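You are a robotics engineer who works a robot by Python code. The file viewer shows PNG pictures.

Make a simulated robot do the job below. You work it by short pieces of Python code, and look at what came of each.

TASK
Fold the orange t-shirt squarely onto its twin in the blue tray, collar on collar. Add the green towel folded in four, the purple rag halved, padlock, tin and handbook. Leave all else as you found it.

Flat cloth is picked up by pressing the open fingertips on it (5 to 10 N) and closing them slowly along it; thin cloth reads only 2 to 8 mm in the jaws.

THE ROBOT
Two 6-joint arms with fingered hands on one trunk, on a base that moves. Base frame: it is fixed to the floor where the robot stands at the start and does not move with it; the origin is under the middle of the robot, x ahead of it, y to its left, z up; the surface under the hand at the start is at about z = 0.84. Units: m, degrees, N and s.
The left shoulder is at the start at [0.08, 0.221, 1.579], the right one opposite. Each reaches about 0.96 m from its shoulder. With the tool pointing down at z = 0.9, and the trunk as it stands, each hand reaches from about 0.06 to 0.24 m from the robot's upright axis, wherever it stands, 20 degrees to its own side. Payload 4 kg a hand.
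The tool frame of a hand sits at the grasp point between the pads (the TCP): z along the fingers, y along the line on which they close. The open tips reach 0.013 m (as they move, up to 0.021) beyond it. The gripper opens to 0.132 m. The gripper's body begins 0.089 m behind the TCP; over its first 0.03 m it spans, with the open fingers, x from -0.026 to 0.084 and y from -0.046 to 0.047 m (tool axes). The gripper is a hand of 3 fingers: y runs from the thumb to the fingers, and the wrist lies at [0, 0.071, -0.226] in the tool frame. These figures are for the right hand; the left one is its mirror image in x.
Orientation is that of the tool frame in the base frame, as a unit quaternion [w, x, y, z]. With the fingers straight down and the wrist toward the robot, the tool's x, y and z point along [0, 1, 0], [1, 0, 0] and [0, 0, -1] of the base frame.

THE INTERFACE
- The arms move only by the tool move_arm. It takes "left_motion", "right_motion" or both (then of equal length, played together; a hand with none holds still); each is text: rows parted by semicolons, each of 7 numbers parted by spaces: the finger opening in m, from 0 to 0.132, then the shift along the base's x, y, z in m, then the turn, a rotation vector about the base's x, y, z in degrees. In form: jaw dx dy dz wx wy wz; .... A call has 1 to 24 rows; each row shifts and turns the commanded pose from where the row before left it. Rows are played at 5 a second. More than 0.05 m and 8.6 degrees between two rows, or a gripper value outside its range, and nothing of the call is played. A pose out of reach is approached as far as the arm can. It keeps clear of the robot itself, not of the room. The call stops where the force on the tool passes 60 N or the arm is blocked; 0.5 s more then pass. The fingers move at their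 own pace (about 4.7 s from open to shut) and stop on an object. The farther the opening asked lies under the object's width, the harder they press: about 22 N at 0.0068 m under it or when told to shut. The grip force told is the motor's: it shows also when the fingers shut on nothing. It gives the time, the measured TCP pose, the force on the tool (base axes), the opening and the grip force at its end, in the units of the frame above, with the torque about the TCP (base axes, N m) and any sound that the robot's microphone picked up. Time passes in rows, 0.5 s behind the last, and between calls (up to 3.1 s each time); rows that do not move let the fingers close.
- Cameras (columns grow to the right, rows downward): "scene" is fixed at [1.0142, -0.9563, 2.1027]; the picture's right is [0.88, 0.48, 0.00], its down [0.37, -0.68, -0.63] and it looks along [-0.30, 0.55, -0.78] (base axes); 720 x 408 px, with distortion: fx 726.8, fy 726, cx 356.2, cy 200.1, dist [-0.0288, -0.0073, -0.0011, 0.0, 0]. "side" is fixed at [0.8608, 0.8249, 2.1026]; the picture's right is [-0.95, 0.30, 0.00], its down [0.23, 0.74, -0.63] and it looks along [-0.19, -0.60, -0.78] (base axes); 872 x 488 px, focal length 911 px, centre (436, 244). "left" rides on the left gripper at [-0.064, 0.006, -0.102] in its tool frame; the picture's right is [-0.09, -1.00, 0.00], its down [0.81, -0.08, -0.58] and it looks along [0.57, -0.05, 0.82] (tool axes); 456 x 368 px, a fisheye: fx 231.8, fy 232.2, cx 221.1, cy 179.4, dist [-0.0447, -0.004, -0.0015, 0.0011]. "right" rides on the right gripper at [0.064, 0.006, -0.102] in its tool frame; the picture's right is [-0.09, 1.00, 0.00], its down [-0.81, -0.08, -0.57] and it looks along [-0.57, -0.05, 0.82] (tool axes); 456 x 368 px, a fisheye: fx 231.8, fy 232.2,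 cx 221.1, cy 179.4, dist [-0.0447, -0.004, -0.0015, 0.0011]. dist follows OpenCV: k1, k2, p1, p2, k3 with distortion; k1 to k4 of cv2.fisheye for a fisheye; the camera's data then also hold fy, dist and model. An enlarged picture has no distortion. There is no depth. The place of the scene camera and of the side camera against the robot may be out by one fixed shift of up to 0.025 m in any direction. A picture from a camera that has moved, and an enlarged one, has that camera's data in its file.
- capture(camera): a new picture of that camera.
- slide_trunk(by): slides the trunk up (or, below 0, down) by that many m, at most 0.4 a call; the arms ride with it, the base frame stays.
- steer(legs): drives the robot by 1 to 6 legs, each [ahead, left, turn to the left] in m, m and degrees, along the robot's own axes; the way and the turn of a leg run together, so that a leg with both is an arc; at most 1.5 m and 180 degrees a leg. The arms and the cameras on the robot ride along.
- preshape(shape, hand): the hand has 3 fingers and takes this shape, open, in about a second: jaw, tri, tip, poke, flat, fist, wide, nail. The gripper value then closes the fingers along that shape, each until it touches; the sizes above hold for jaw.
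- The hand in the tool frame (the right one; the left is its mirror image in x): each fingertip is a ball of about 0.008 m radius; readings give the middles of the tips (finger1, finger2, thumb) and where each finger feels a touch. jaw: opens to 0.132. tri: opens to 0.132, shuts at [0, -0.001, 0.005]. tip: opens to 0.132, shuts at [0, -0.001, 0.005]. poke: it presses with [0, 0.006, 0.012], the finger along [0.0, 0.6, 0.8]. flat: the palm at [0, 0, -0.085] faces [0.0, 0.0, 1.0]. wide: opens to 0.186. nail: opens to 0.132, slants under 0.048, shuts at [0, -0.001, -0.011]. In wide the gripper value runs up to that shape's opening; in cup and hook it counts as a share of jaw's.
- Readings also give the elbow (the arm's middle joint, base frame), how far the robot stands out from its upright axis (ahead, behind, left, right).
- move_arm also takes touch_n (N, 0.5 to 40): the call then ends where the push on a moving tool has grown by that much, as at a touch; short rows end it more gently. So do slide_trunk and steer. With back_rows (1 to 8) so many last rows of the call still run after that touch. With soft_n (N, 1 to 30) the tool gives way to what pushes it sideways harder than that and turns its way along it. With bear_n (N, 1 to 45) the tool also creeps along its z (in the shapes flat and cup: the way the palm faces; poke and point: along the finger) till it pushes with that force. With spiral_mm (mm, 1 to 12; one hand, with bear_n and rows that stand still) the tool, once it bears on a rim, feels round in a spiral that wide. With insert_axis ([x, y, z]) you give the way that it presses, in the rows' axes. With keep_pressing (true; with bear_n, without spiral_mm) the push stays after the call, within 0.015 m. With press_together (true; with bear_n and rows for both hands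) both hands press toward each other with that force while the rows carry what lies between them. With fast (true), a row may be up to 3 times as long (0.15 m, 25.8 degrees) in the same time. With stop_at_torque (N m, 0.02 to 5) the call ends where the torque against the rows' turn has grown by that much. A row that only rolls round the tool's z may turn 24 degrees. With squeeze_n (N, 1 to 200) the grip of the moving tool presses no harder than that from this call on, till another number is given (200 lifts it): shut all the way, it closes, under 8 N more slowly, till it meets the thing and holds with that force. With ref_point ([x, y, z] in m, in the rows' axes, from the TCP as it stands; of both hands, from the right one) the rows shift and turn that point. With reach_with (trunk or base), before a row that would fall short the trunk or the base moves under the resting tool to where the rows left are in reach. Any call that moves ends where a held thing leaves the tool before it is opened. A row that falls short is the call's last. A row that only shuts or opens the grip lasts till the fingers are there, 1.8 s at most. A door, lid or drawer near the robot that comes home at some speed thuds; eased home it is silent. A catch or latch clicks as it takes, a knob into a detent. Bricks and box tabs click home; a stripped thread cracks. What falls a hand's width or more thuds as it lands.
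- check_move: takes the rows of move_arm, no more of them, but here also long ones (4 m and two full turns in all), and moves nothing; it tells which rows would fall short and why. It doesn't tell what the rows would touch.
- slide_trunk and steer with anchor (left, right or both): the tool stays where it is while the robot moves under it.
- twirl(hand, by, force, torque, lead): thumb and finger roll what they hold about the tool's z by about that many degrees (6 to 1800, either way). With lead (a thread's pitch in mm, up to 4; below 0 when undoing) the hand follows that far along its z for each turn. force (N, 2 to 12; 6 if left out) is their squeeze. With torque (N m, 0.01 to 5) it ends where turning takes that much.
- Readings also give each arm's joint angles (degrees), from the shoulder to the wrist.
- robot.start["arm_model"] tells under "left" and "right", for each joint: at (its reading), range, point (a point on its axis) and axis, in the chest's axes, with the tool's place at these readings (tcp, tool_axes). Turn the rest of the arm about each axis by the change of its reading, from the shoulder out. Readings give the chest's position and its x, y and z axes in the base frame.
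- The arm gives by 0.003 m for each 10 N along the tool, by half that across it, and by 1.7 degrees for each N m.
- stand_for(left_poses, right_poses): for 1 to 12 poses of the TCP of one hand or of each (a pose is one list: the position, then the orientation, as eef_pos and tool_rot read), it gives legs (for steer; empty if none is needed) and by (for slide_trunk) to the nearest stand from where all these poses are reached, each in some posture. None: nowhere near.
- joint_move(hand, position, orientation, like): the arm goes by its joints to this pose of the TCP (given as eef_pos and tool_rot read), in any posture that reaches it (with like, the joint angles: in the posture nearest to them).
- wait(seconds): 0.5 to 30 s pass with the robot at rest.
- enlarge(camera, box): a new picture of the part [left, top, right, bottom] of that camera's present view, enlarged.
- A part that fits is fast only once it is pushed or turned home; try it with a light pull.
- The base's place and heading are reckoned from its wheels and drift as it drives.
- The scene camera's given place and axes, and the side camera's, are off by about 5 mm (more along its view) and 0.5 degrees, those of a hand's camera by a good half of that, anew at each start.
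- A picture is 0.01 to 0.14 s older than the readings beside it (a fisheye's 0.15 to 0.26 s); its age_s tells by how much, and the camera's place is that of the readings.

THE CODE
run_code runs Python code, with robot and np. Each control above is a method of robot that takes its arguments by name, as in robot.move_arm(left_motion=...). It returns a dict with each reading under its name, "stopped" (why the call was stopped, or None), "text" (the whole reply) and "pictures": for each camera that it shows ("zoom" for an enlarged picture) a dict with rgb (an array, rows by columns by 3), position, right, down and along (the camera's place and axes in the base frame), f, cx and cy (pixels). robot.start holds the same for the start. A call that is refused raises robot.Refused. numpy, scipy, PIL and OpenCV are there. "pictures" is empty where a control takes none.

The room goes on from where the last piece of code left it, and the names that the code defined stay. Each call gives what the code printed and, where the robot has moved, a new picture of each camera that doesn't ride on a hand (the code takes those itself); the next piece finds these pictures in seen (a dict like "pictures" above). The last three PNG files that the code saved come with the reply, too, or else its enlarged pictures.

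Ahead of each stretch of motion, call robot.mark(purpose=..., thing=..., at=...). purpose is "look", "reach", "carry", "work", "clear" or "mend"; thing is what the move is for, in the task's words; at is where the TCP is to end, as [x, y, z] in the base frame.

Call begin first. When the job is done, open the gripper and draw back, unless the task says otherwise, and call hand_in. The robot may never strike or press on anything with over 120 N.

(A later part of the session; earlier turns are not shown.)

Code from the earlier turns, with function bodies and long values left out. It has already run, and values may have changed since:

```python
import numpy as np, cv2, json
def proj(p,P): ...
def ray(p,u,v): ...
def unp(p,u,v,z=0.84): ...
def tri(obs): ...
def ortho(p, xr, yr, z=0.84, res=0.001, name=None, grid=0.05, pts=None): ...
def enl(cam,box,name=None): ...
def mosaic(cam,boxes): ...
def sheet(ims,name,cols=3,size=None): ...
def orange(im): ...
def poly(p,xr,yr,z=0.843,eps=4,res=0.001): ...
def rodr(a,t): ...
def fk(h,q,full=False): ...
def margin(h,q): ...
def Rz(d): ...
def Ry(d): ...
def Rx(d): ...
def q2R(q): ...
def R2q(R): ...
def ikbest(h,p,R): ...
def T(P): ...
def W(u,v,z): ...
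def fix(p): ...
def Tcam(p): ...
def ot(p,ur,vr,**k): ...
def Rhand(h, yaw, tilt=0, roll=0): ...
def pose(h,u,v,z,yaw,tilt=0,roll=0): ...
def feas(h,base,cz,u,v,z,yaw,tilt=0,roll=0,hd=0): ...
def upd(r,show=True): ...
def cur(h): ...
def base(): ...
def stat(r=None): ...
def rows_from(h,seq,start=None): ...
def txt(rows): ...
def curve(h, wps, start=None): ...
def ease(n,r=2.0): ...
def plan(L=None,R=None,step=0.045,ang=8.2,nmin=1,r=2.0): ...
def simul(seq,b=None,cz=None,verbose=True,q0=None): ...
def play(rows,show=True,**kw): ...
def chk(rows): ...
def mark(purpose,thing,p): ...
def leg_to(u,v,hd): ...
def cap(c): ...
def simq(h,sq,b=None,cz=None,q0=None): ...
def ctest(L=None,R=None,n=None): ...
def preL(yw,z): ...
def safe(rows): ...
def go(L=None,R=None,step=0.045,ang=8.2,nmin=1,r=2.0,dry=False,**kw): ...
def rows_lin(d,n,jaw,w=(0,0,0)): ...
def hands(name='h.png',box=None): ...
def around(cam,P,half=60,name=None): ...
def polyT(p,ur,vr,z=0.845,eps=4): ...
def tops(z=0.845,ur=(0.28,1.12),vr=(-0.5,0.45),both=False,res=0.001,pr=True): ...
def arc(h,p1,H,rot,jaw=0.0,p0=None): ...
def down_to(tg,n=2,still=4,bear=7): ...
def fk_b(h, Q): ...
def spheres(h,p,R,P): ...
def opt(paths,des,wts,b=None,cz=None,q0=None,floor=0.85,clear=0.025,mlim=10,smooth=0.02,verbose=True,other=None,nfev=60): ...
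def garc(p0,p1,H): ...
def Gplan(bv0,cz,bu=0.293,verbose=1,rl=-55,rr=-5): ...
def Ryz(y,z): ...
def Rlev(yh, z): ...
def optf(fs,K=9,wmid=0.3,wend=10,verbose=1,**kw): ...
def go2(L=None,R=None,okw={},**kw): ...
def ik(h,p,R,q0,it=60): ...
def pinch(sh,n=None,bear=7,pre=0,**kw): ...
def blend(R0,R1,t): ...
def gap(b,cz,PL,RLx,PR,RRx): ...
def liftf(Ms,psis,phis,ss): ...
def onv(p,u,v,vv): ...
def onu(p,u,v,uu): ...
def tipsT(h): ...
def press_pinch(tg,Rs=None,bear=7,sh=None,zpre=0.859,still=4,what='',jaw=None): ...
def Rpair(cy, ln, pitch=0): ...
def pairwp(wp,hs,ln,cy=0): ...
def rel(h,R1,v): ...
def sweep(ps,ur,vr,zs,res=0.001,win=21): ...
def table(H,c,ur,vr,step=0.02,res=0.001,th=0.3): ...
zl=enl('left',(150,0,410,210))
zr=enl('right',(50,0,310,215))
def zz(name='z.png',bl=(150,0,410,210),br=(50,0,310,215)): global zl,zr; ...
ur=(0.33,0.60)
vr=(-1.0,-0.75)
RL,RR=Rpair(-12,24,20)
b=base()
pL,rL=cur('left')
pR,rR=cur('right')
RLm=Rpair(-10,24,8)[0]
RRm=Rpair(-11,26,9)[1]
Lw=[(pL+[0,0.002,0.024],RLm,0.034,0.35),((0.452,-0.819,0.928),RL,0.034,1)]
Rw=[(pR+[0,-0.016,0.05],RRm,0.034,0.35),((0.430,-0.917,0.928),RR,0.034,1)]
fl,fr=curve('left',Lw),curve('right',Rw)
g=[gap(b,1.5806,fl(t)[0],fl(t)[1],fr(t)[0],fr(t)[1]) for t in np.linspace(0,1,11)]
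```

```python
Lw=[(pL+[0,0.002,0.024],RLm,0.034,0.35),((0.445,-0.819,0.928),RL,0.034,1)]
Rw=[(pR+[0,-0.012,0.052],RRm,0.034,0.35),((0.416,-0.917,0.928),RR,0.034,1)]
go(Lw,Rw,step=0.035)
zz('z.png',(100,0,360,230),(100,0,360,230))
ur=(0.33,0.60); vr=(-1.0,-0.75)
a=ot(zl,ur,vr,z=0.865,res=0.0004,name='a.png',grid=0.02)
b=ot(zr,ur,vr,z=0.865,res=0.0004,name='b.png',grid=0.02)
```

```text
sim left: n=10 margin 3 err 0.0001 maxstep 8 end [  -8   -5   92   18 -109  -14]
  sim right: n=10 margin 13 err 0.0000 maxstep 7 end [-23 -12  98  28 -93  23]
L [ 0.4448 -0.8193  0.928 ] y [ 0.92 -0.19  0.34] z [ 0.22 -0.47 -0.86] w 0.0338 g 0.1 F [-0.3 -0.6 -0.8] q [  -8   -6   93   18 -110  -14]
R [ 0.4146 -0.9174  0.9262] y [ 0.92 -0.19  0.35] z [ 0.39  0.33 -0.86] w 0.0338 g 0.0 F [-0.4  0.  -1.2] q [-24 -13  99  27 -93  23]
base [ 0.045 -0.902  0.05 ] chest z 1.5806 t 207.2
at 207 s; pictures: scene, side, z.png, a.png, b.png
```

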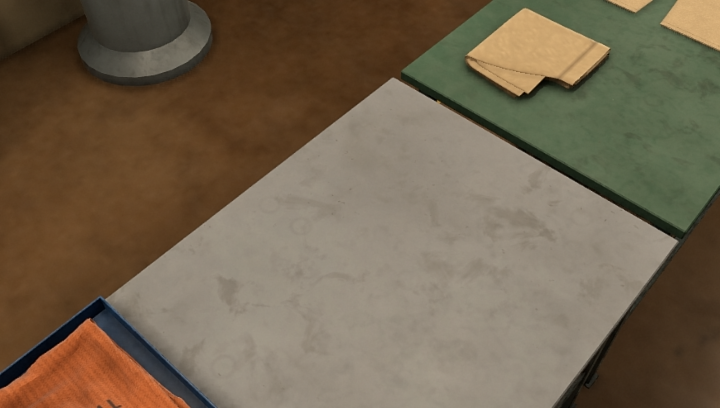

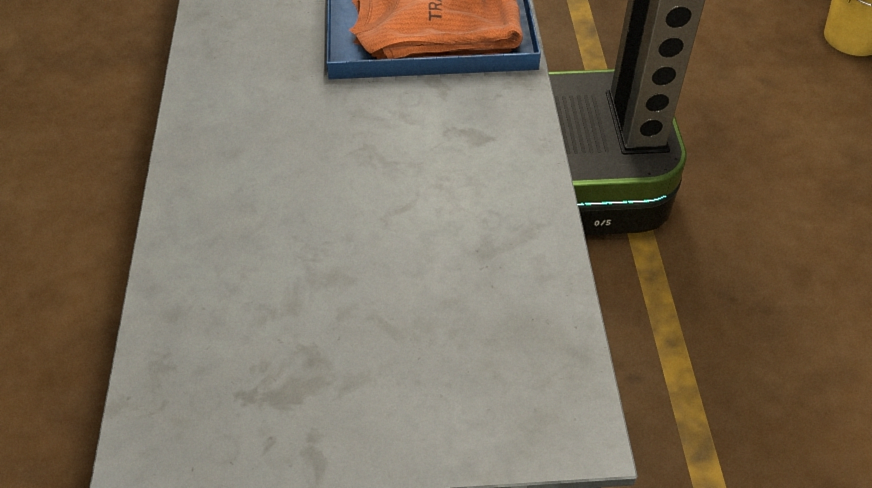

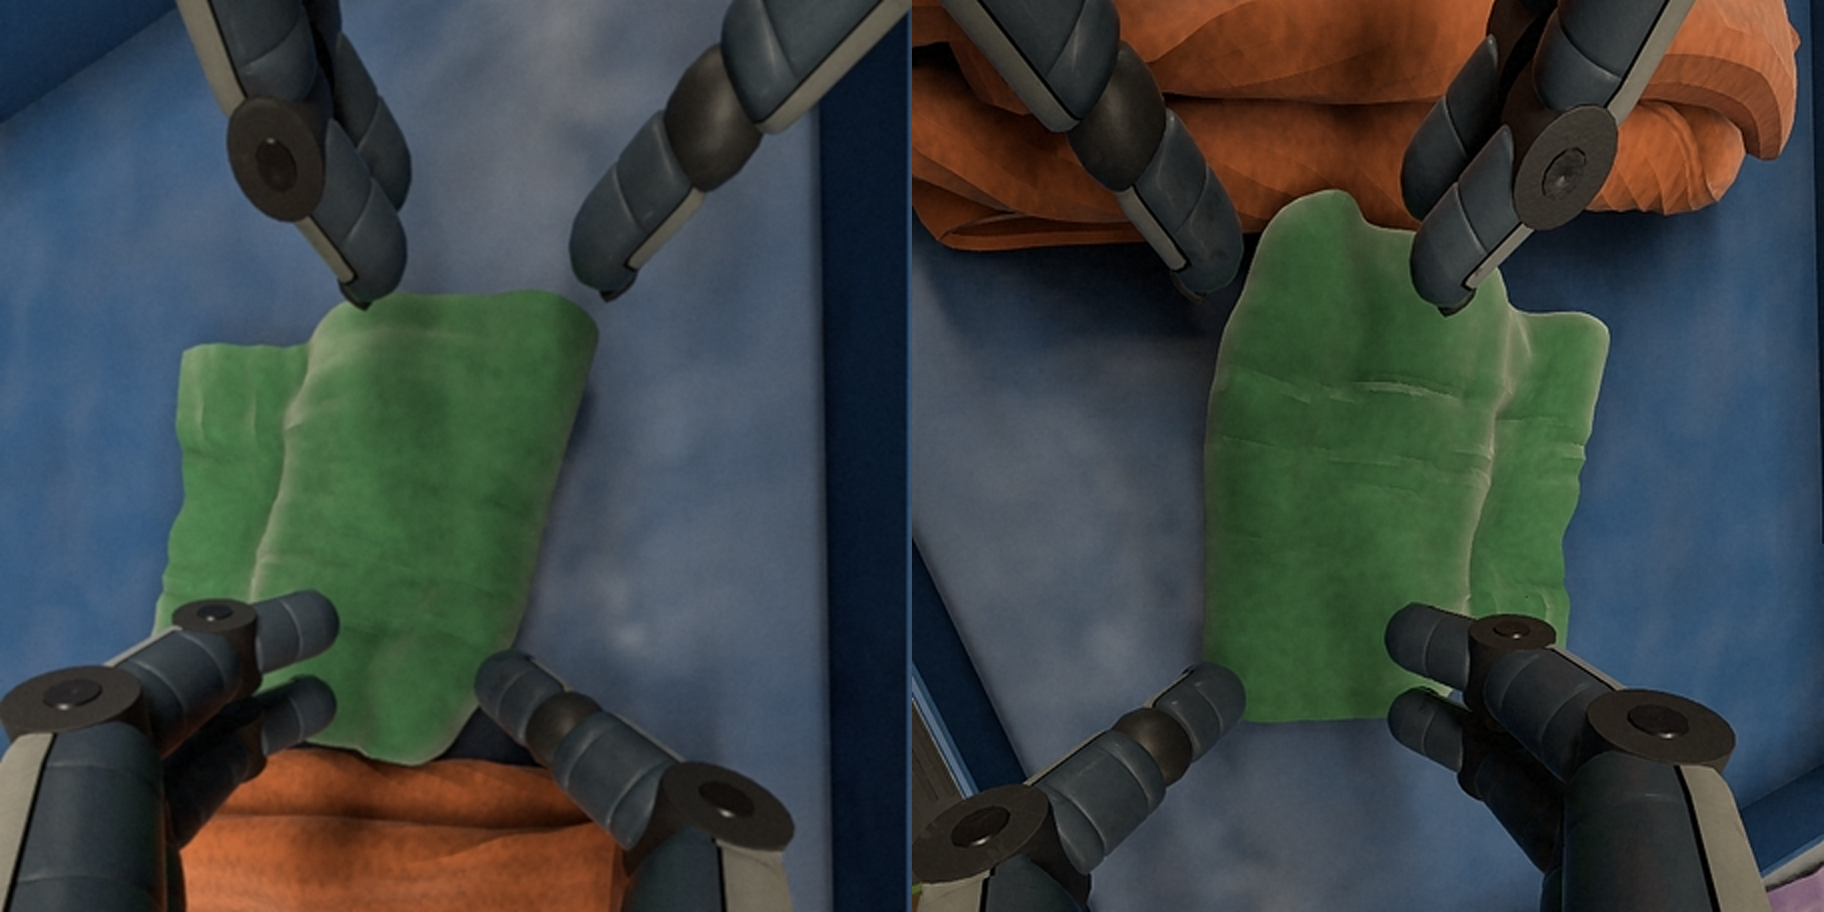

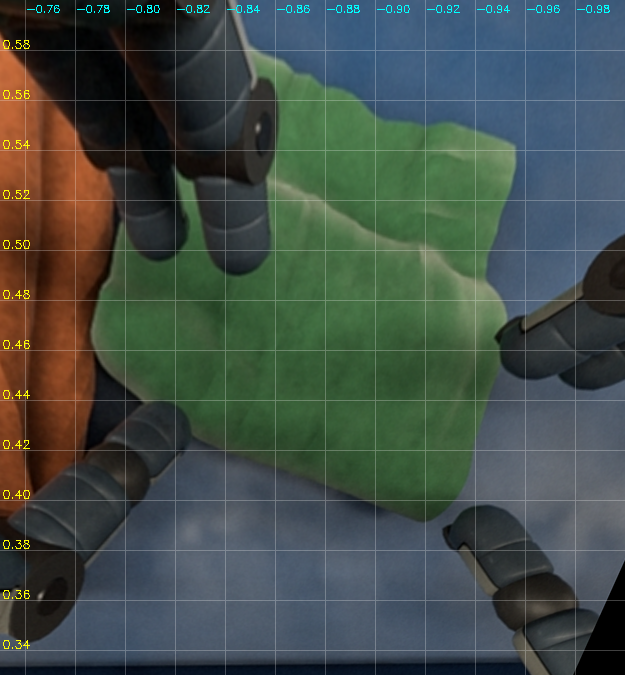

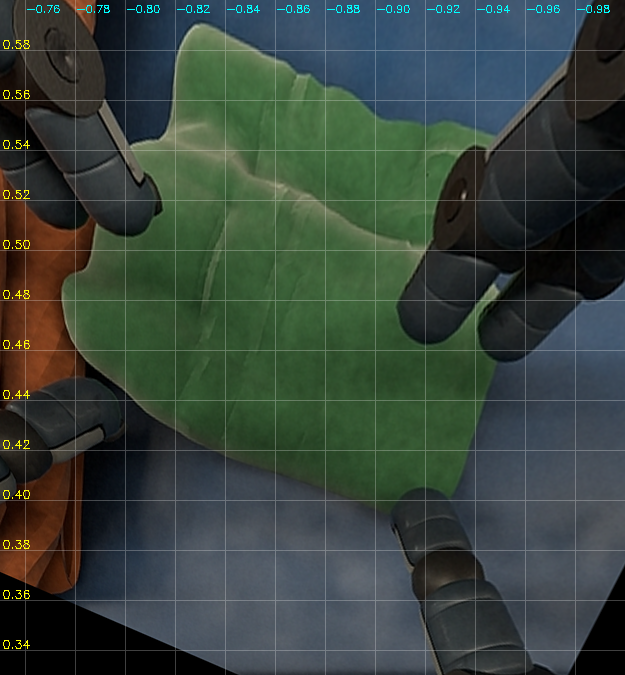

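```python
RL,RR=Rpair(-16,25,24); b=base()
PL=np.array([0.446,-0.820,0.872]); PR=np.array([0.4085,-0.911,0.872])
print(gap(b,1.5806,PL,RL,PR,RR))
for P,R,s in((PL,RL,-1),(PR,RR,1)):
    print('thumb',np.round(P+R@[0,-0.025,0.004],4),'outer',np.round(P+R@[-s*0.012,0.025,0.006],4),'inner',np.round(P+R@[s*0.012,0.025,0.005],4),'knuckle',np.round(P+R@[0,-0.052,-0.026],4),np.round(P+R@[0,-0.055,-0.06],4))
mark('mend','green towel',PL)
go([(PL+[0,0,0.03],RL,0.034),(PL,RL,0.034)],[(PR+[0,0,0.03],RR,0.034),(PR,RR,0.034)],step=0.014,touch_n=8)
zz('z.png',(100,0,360,230),(100,0,360,230))
```

```text
(0.017, (np.int64(10), np.int64(10)), {'left': (17, [-7, -4, 80, 16, -98, -23]), 'right': (38, [-27, -13, 89, 27, -77, 23])})
thumb [ 0.425  -0.8157  0.8585] outer [ 0.4744 -0.8195  0.8726] inner [ 0.4642 -0.8387  0.8827] knuckle [ 0.3942 -0.7937  0.8724] [ 0.3834 -0.7757  0.8993]
thumb [ 0.3884 -0.9035  0.8585] outer [ 0.4323 -0.9265  0.8726] inner [ 0.4338 -0.9047  0.8827] knuckle [ 0.3506 -0.9058  0.8724] [ 0.332  -0.9154  0.8993]
  sim left: n=7 margin 6 err 0.0000 maxstep 3 end [ -7  -4  80  16 -98 -23]
  sim right: n=7 margin 23 err 0.0000 maxstep 4 end [-27 -13  89  27 -77  23]
L [ 0.4457 -0.8197  0.8727] y [ 0.88 -0.25  0.41] z [ 0.25 -0.51 -0.83] w 0.0338 g 0.1 F [-0.7 -0.8  0.4] q [ -8  -5  82  16 -97 -23]
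R [ 0.4086 -0.9111  0.8713] y [ 0.88 -0.25  0.4 ] z [ 0.47  0.3  -0.83] w 0.0338 g 0.0 F [-1.2  0.2 -1.4] q [-27 -14  90  27 -78  24]
base [ 0.045 -0.902  0.05 ] chest z 1.5806 t 210.3
at 210 s; pictures: scene, side, z.png
```

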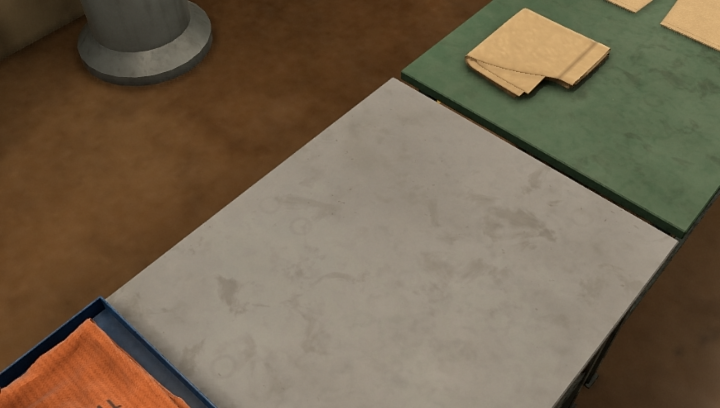

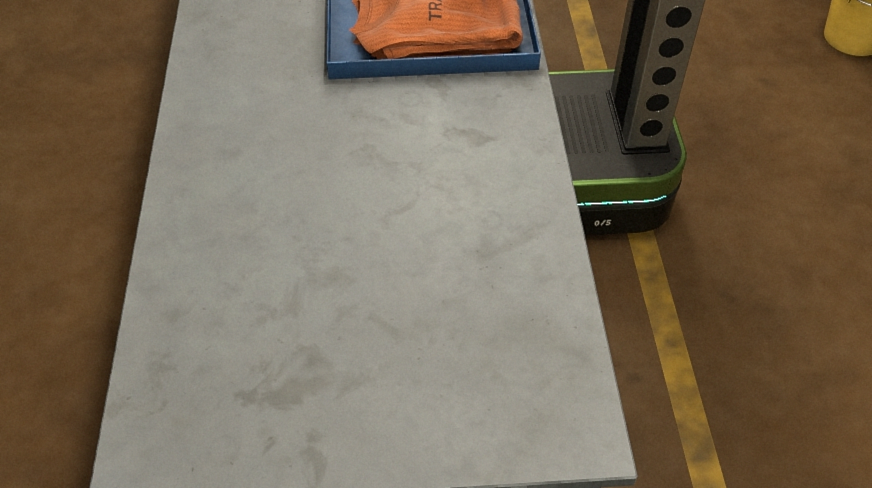

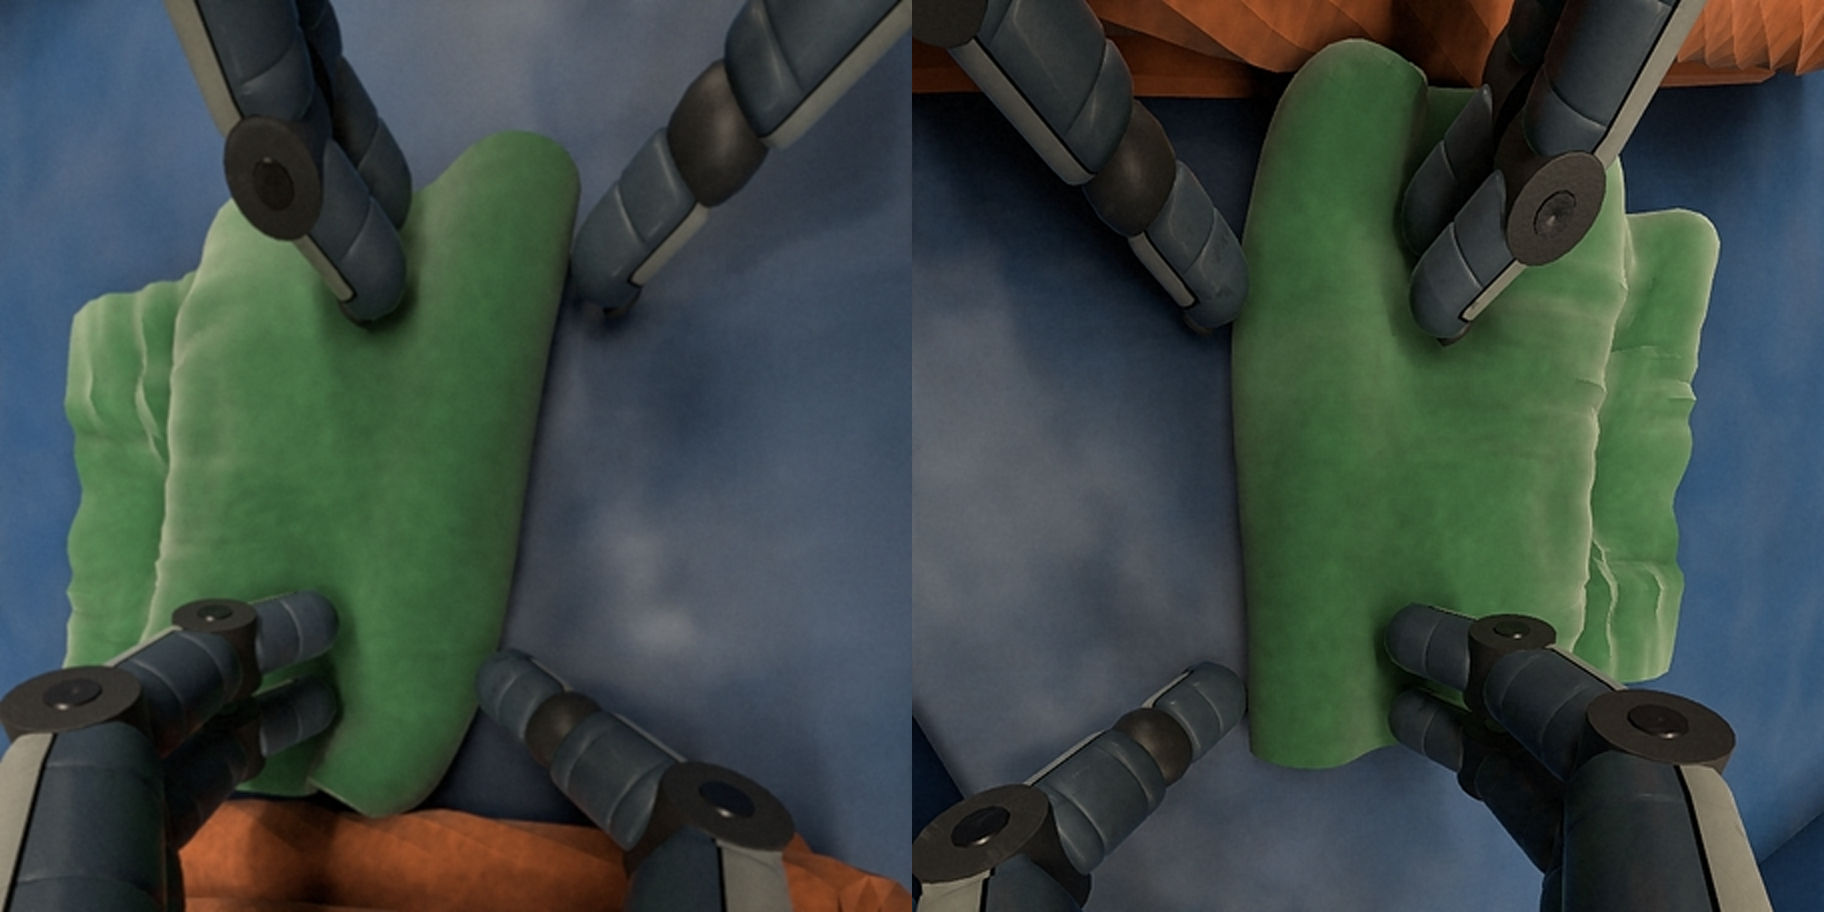

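```python
mark('mend','green towel',(0.456,-0.824,0.867))
r=pinch({'left':(0.007,-0.002),'right':(0.007,-0.002)},bear=4,pre=1)
zz('z.png',(100,0,360,230),(100,0,360,230))
```

```text
L [ 0.4539 -0.8235  0.8701] y [ 0.87 -0.25  0.41] z [ 0.25 -0.51 -0.83] w 0.0139 g 21.7 F [-1.7  0.3  3.6] q [ -8  -3  80  16 -97 -22]
R [ 0.4198 -0.9099  0.8633] y [ 0.88 -0.25  0.41] z [ 0.47  0.3  -0.83] w 0.0112 g 21.5 F [-2.  -0.2  2.1] q [-26 -12  86  27 -77  22]
base [ 0.045 -0.902  0.05 ] chest z 1.5807 t 213.0
at 213 s; pictures: scene, side, z.png
```

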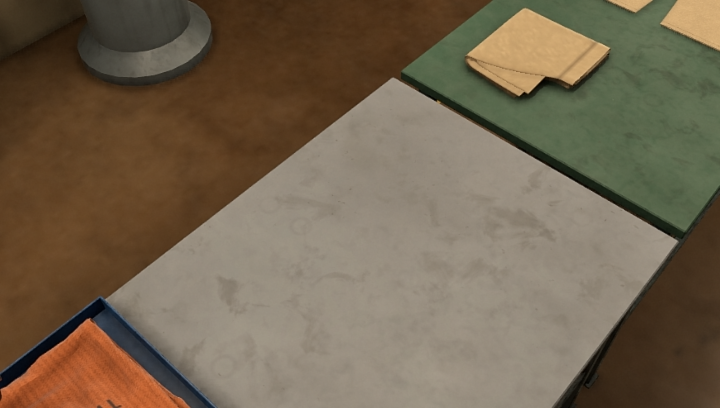

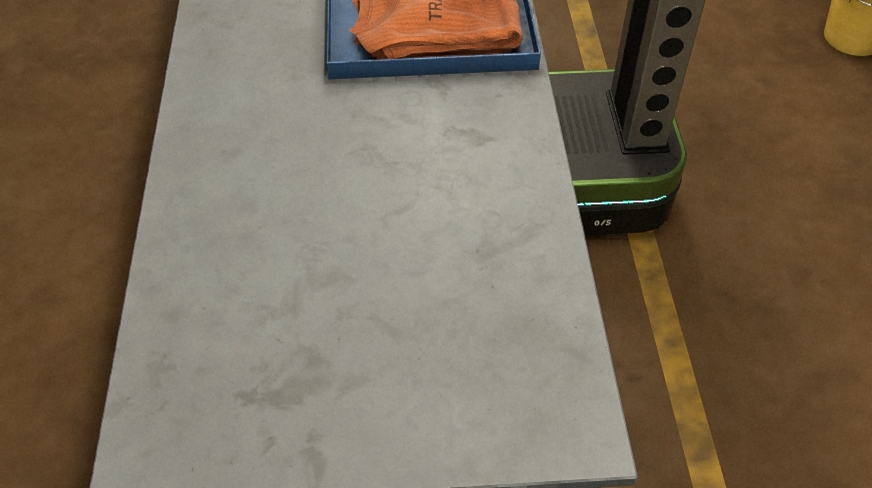

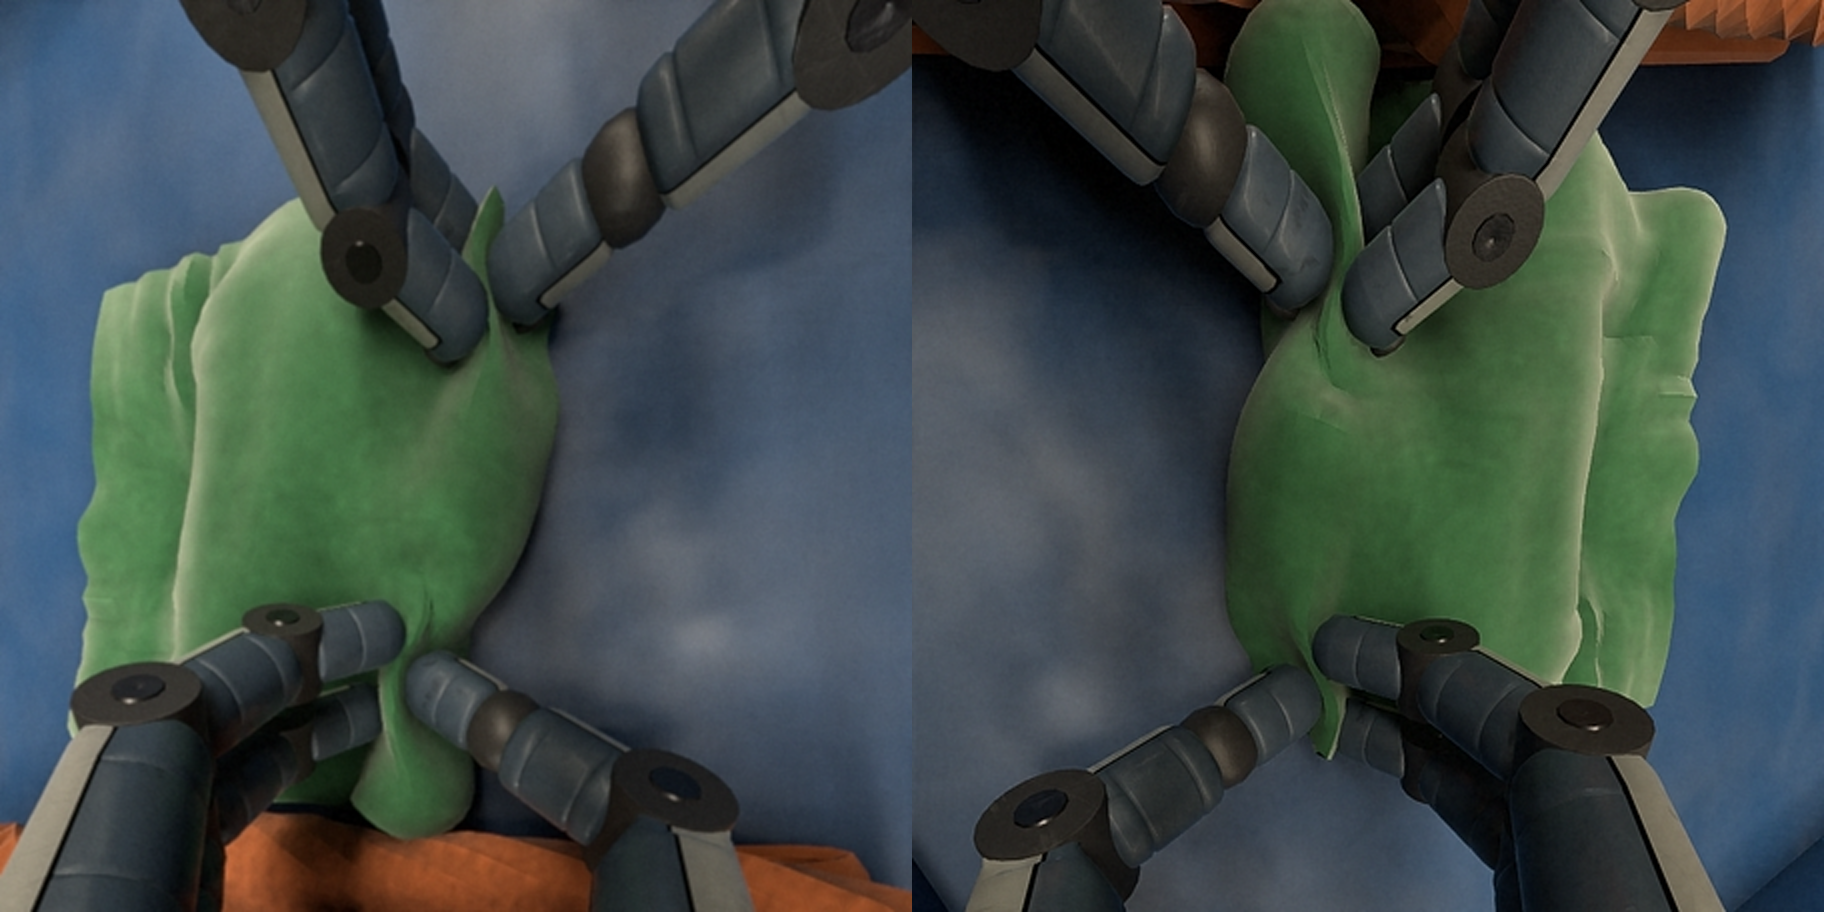

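```python
b=base(); pL,rL=cur('left'); pR,rR=cur('right'); print(np.linalg.norm(pL-pR))
hs=0.047
def pw(u,v,z,pt,s,cy=0,ln=25,jaw=0.0):
    a,b_=Rpair(cy,ln,pt); d=Rz(cy)@np.array([0,hs,0])
    return (np.array([u,v,z])+d,a,jaw,s),(np.array([u,v,z])-d,b_,jaw,s)
wp=[pw(0.445,-0.872,0.94,30,0.25,cy=-14),pw(0.50,-0.876,1.03,44,0.6,cy=-5),pw(0.66,-0.878,1.04,50,1.0)]
Lw=[w[0] for w in wp]; Rw=[w[1] for w in wp]
fl,fr=curve('left',Lw),curve('right',Rw)
g=[gap(b,1.5806,fl(t)[0],fl(t)[1],fr(t)[0],fr(t)[1]) for t in np.linspace(0,1,11)]
print([x and x[0] for x in g]); print([round(float(np.linalg.norm(fl(t)[0]-fr(t)[0])),3) for t in np.linspace(0,1,11)])
mark('mend','green towel',(0.66,-0.831,1.04))
go(Lw,Rw,step=0.035)
zz('z.png',(60,0,400,300),(60,0,400,300))
hands()
```

```text
0.09315760838493016
[0.01, 0.012, 0.012, 0.012, 0.012, 0.012, 0.012, 0.012, 0.012, 0.012, 0.012]
[0.093, 0.094, 0.094, 0.094, 0.094, 0.094, 0.094, 0.094, 0.094, 0.094, 0.094]
  sim left: n=16 margin 13 err 0.0000 maxstep 5 end [ -7   8  90  18 -89 -10]
  sim right: n=16 margin 25 err 0.0001 maxstep 5 end [-13   9  89  17 -86  -4]
L [ 0.6602 -0.8313  1.0386] y [ 0.65 -0.    0.76] z [ 0.69 -0.43 -0.59] w 0.0105 g 21.6 F [-0.7 -2.1 -2.1] q [ -8   7  91  18 -89  -9]
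R [ 0.6609 -0.9244  1.0392] y [ 0.64 -0.01  0.77] z [ 0.7   0.43 -0.58] w 0.0102 g 22.1 F [-1.9  0.3 -2.5] q [-13   8  90  17 -86  -4]
base [ 0.045 -0.902  0.05 ] chest z 1.5806 t 217.4
at 218 s; pictures: scene, side, z.png, h.png
```

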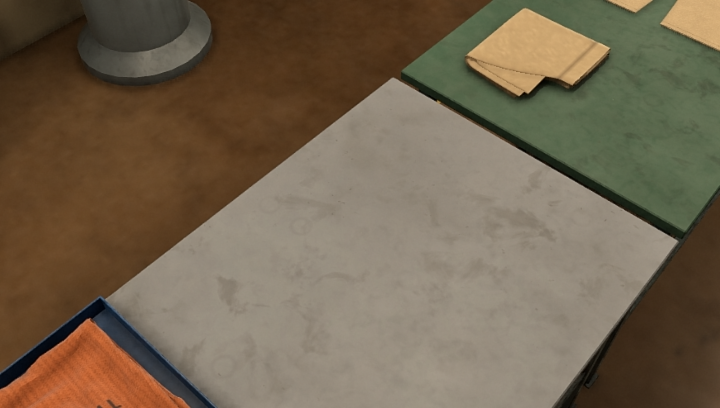

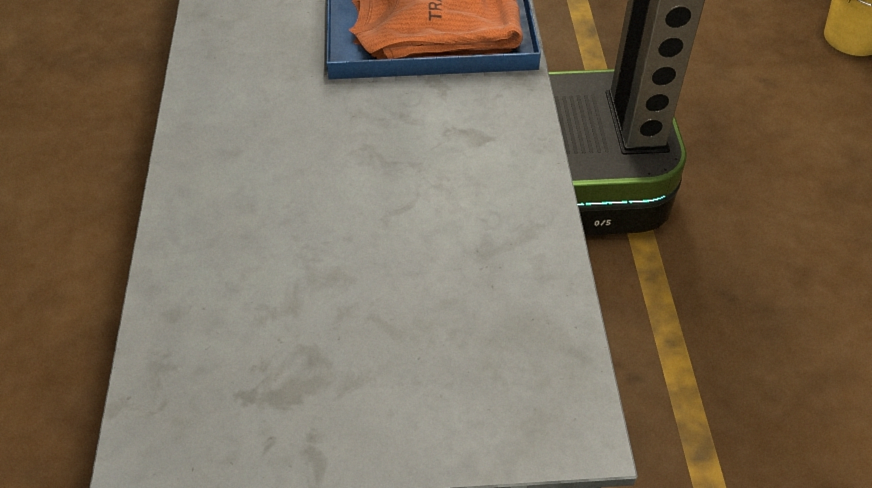

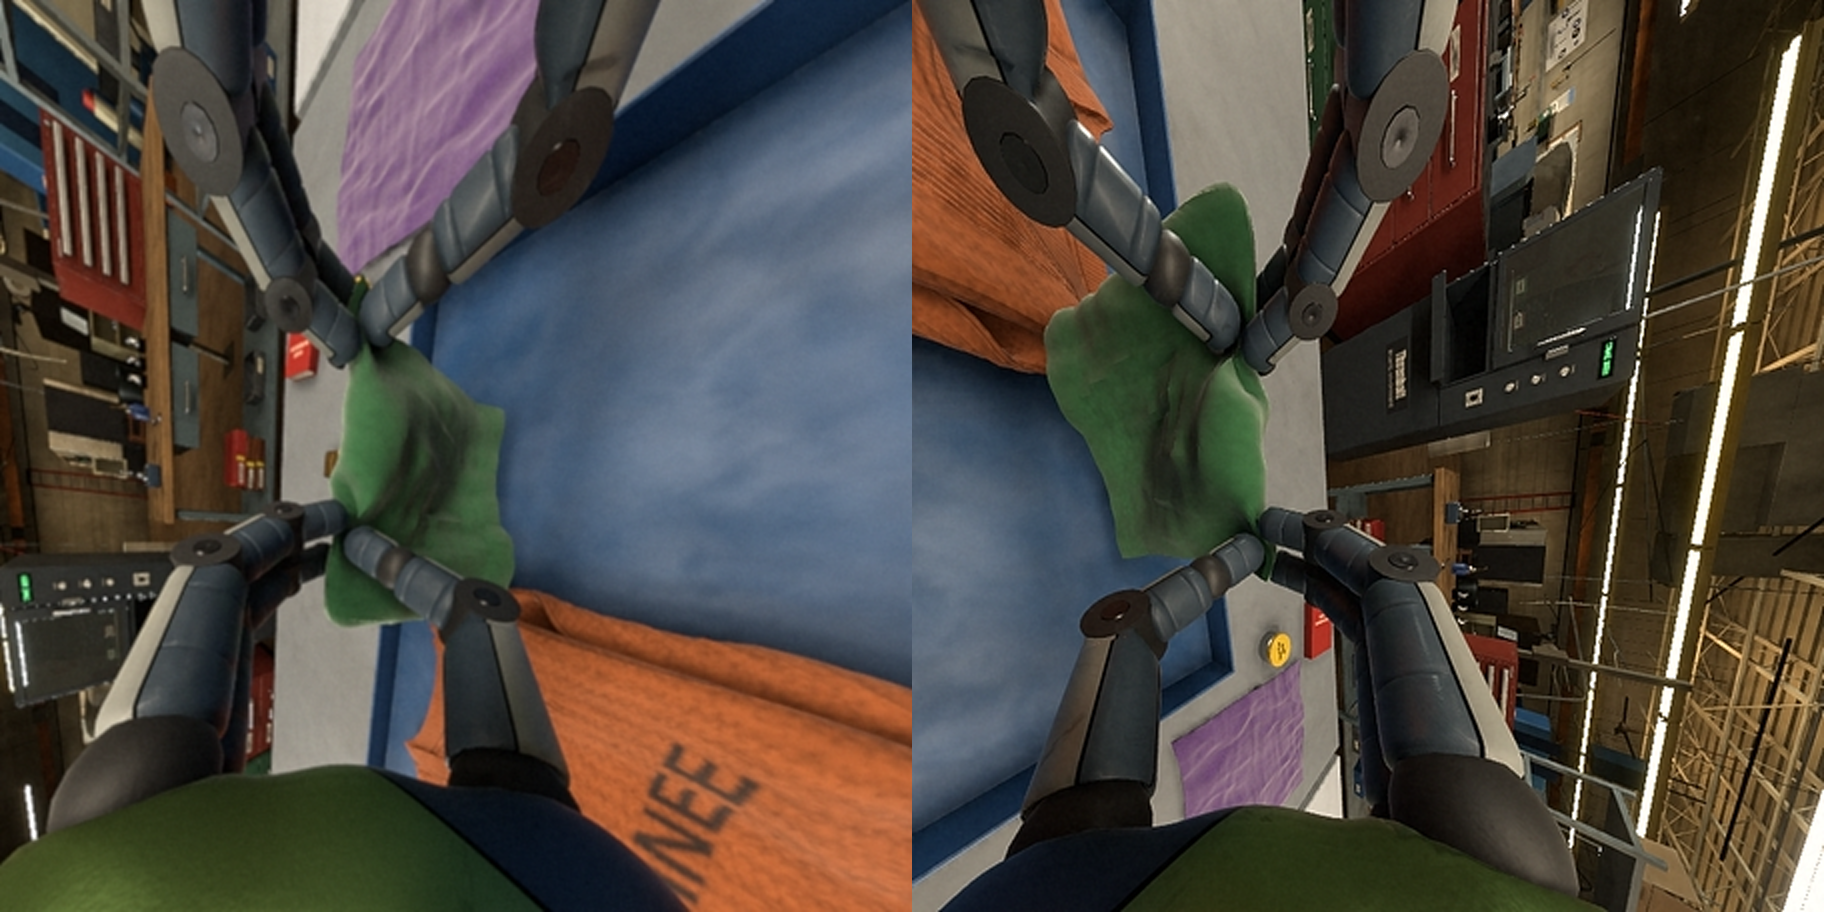

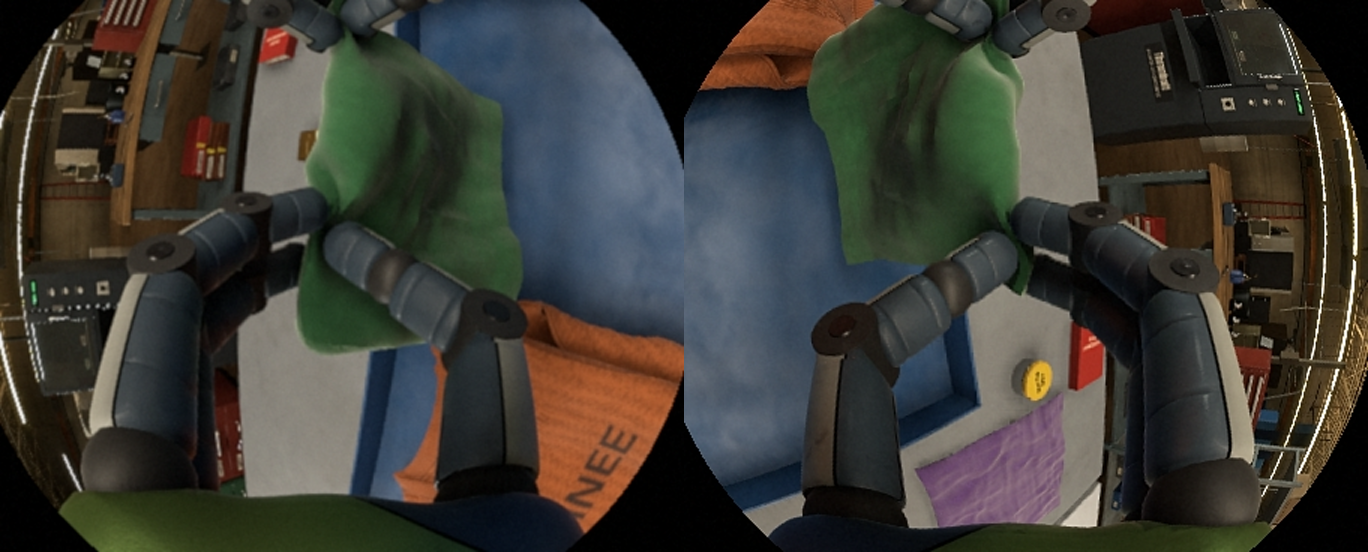

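```python
X,res=tri([(zl,503/2,408/2),(zr,(1122-912)/2,557/2)]); print('right bottom',np.round(T(X),3),np.round(res,4))
zz('z.png',(200,20,380,230),(70,0,250,200))
def front(p,uu,vr,zr_,res=0.0005,grid=0.02):
    q=Tcam(p); zs=np.arange(zr_[1],zr_[0],-res); vs=np.arange(vr[1],vr[0],-res)
    Z,V=np.meshgrid(zs,vs,indexing='ij'); uv=proj(q,np.stack([np.full_like(Z,uu),V,Z],-1)).astype(np.float32)
    im=cv2.remap(np.ascontiguousarray(p['rgb']),uv[...,0],uv[...,1],cv2.INTER_CUBIC); ov=im.copy()
    for z in np.arange(np.ceil(zr_[0]/grid)*grid,zr_[1],grid):
        r=int(round((zr_[1]-z)/res)); cv2.line(ov,(0,r),(im.shape[1],r),(255,255,255),1); cv2.putText(im,f'{z:.2f}',(2,r-2),0,0.4,(255,255,0),1); cv2.putText(ov,f'{z:.2f}',(2,r-2),0,0.4,(255,255,0),1)
    for v in np.arange(np.ceil(vr[0]/grid)*grid,vr[1],grid):
        c=int(round((vr[1]-v)/res)); cv2.line(ov,(c,0),(c,im.shape[0]),(255,255,255),1); cv2.putText(im,f'{v:.2f}',(c+1,12),0,0.35,(0,255,255),1); cv2.putText(ov,f'{v:.2f}',(c+1,12),0,0.35,(0,255,255),1)
    return cv2.addWeighted(ov,0.25,im,0.75,0)
pl=cap('left'); pr=cap('right'); u0=T(X)[0]
sheet([front(pl,u0,(-1.0,-0.76),(0.84,1.08)),front(pr,u0,(-1.0,-0.76),(0.84,1.08))],'a.png',cols=2)
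```

```text
right bottom [ 0.651 -0.931  0.906] [0.0023 0.0023]
at 218 s; pictures: z.png, a.png
```

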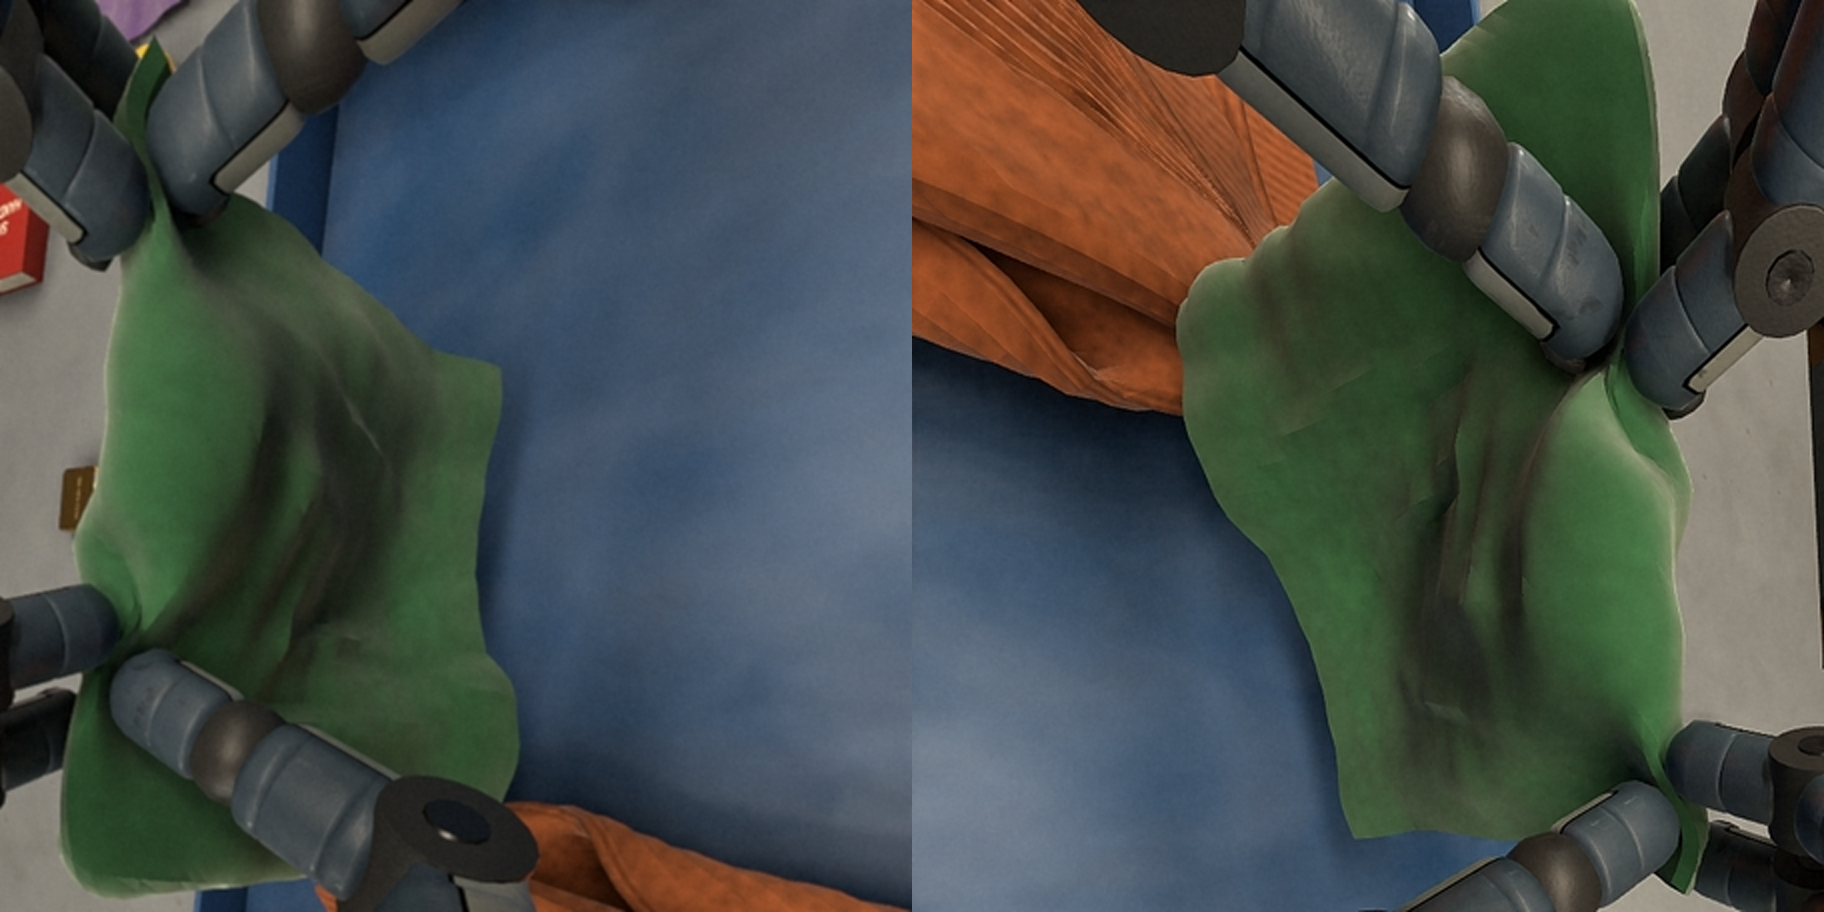

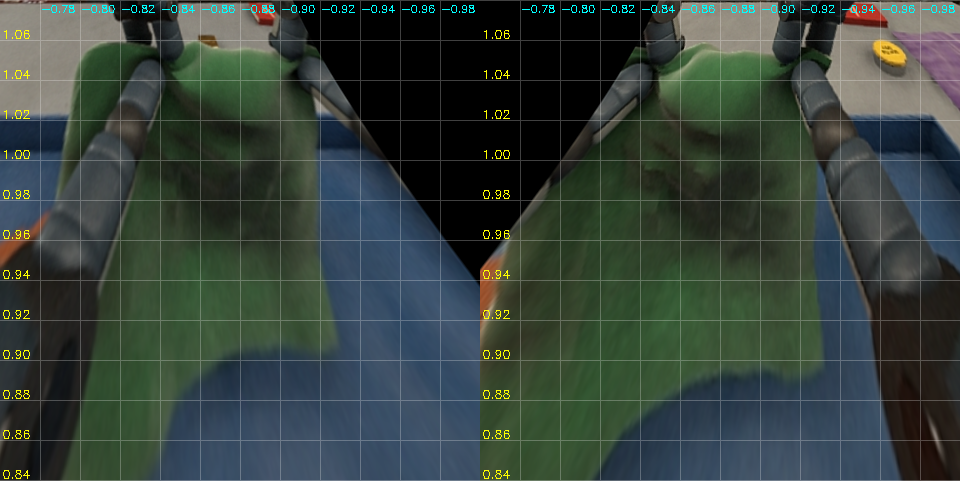

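```python
eL=np.array([(500,368),(497,420),(486,480),(478,540),(476,585),(484,640),(497,665),(513,685),(519,730),(517,765),(505,797)])/2
eR=(np.array([(1353,838),(1338,780),(1325,700),(1305,640),(1285,590),(1265,552),(1235,520),(1210,480),(1190,430),(1182,380),(1176,325),(1190,285),(1210,263),(1245,258)])-[912,0])/2
from scipy.interpolate import interp1d
fR=interp1d(np.linspace(0,1,len(eR)),eR,axis=0); 
for p in eL:
    c=[]
    ts=np.linspace(0,1,300); R_=[tri([(zl,*p),(zr,*fR(t))]) for t in ts]; e=np.array([r[1][0] for r in R_])
    idx=[i for i in range(len(e)) if (i==0 or e[i]<e[i-1]) and (i==len(e)-1 or e[i]<e[i+1])]
    print(p,[(round(ts[i],2),np.round(T(R_[i][0]),3).tolist(),round(e[i],4)) for i in idx])
print(T(np.array(zl['position'])),T(np.array(zr['position'])))
```

```text
[250. 184.] [(np.float64(0.15), [0.619, -0.895, 0.992], np.float64(0.0009)), (np.float64(1.0), [0.595, -0.869, 1.061], np.float64(0.0))]
[248.5 210. ] [(np.float64(0.15), [0.626, -0.893, 0.972], np.float64(0.0006)), (np.float64(0.99), [0.596, -0.866, 1.057], np.float64(0.0))]
[243. 240.] [(np.float64(0.15), [0.637, -0.89, 0.939], np.float64(0.001)), (np.float64(0.99), [0.598, -0.862, 1.051], np.float64(0.0))]
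[239. 270.] [(np.float64(0.15), [0.656, -0.884, 0.884], np.float64(0.0012)), (np.float64(0.99), [0.6, -0.858, 1.045], np.float64(0.0))]
[238.  292.5] [(np.float64(0.0), [-0.905, -0.448, 5.389], np.float64(0.0294)), (np.float64(0.15), [0.68, -0.876, 0.813], np.float64(0.0006)), (np.float64(0.98), [0.602, -0.854, 1.038], np.float64(0.0))]
[242. 320.] [(np.float64(0.0), [0.312, -0.829, 1.902], np.float64(0.006)), (np.float64(0.27), [0.655, -0.851, 0.87], np.float64(0.0)), (np.float64(0.94), [0.603, -0.848, 1.028], np.float64(0.0))]
[248.5 332.5] [(np.float64(0.0), [0.407, -0.854, 1.636], np.float64(0.0097)), (np.float64(0.39), [0.638, -0.843, 0.908], np.float64(0.0)), (np.float64(0.9), [0.603, -0.845, 1.02], np.float64(0.0))]
[256.5 342.5] [(np.float64(0.0), [0.452, -0.865, 1.511], np.float64(0.0125)), (np.float64(0.45), [0.631, -0.838, 0.912], np.float64(0.0)), (np.float64(0.83), [0.604, -0.842, 1.009], np.float64(0.0))]
[259.5 365. ] [(np.float64(0.0), [0.489, -0.877, 1.401], np.float64(0.0112)), (np.float64(0.52), [0.632, -0.824, 0.896], np.float64(0.0)), (np.float64(0.78), [0.608, -0.833, 0.987], np.float64(0.0))]
[258.5 382.5] [(np.float64(0.0), [0.504, -0.883, 1.353], np.float64(0.0096)), (np.float64(0.54), [0.639, -0.808, 0.863], np.float64(0.0)), (np.float64(0.75), [0.613, -0.823, 0.965], np.float64(0.0))]
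[252.5 398.5] [(np.float64(0.0), [0.512, -0.887, 1.323], np.float64(0.0074)), (np.float64(0.51), [0.667, -0.777, 0.761], np.float64(0.0)), (np.float64(0.79), [0.616, -0.814, 0.957], np.float64(0.0))]
[ 0.57322038 -0.84566463  1.1196    ] [ 0.5743869  -0.90944252  1.1206    ]
at 218 s; pictures: none, as the robot has not moved
```

```python
wp=[pw(0.652,-0.893,0.99,50,0.33),pw(0.605,-0.897,0.968,50,0.63),pw(0.535,-0.897,0.955,48,1.0)]
Lw=[w[0] for w in wp]; Rw=[w[1] for w in wp]
mark('mend','green towel',(0.535,-0.85,0.955))
go(Lw,Rw,step=0.02)
zz('z.png',(200,20,400,240),(50,0,250,220))
hands()
```

```text
sim left: n=13 margin 27 err 0.0001 maxstep 3 end [-13  -9  95  18 -77  -7]
  sim right: n=13 margin 30 err 0.0001 maxstep 3 end [-15  -9  95  17 -77  -5]
L [ 0.5351 -0.8498  0.9539] y [ 0.67 -0.    0.74] z [ 0.67 -0.42 -0.61] w 0.0105 g 22.3 F [ 0.1 -1.7 -2. ] q [-14 -10  96  17 -77  -7]
R [ 0.5354 -0.9438  0.9549] y [0.67 0.   0.74] z [ 0.68  0.42 -0.61] w 0.0102 g 21.9 F [-0.8  0.6 -1.6] q [-15  -9  96  17 -77  -4]
base [ 0.045 -0.902  0.05 ] chest z 1.5806 t 221.4
at 222 s; pictures: scene, side, z.png, h.png
```

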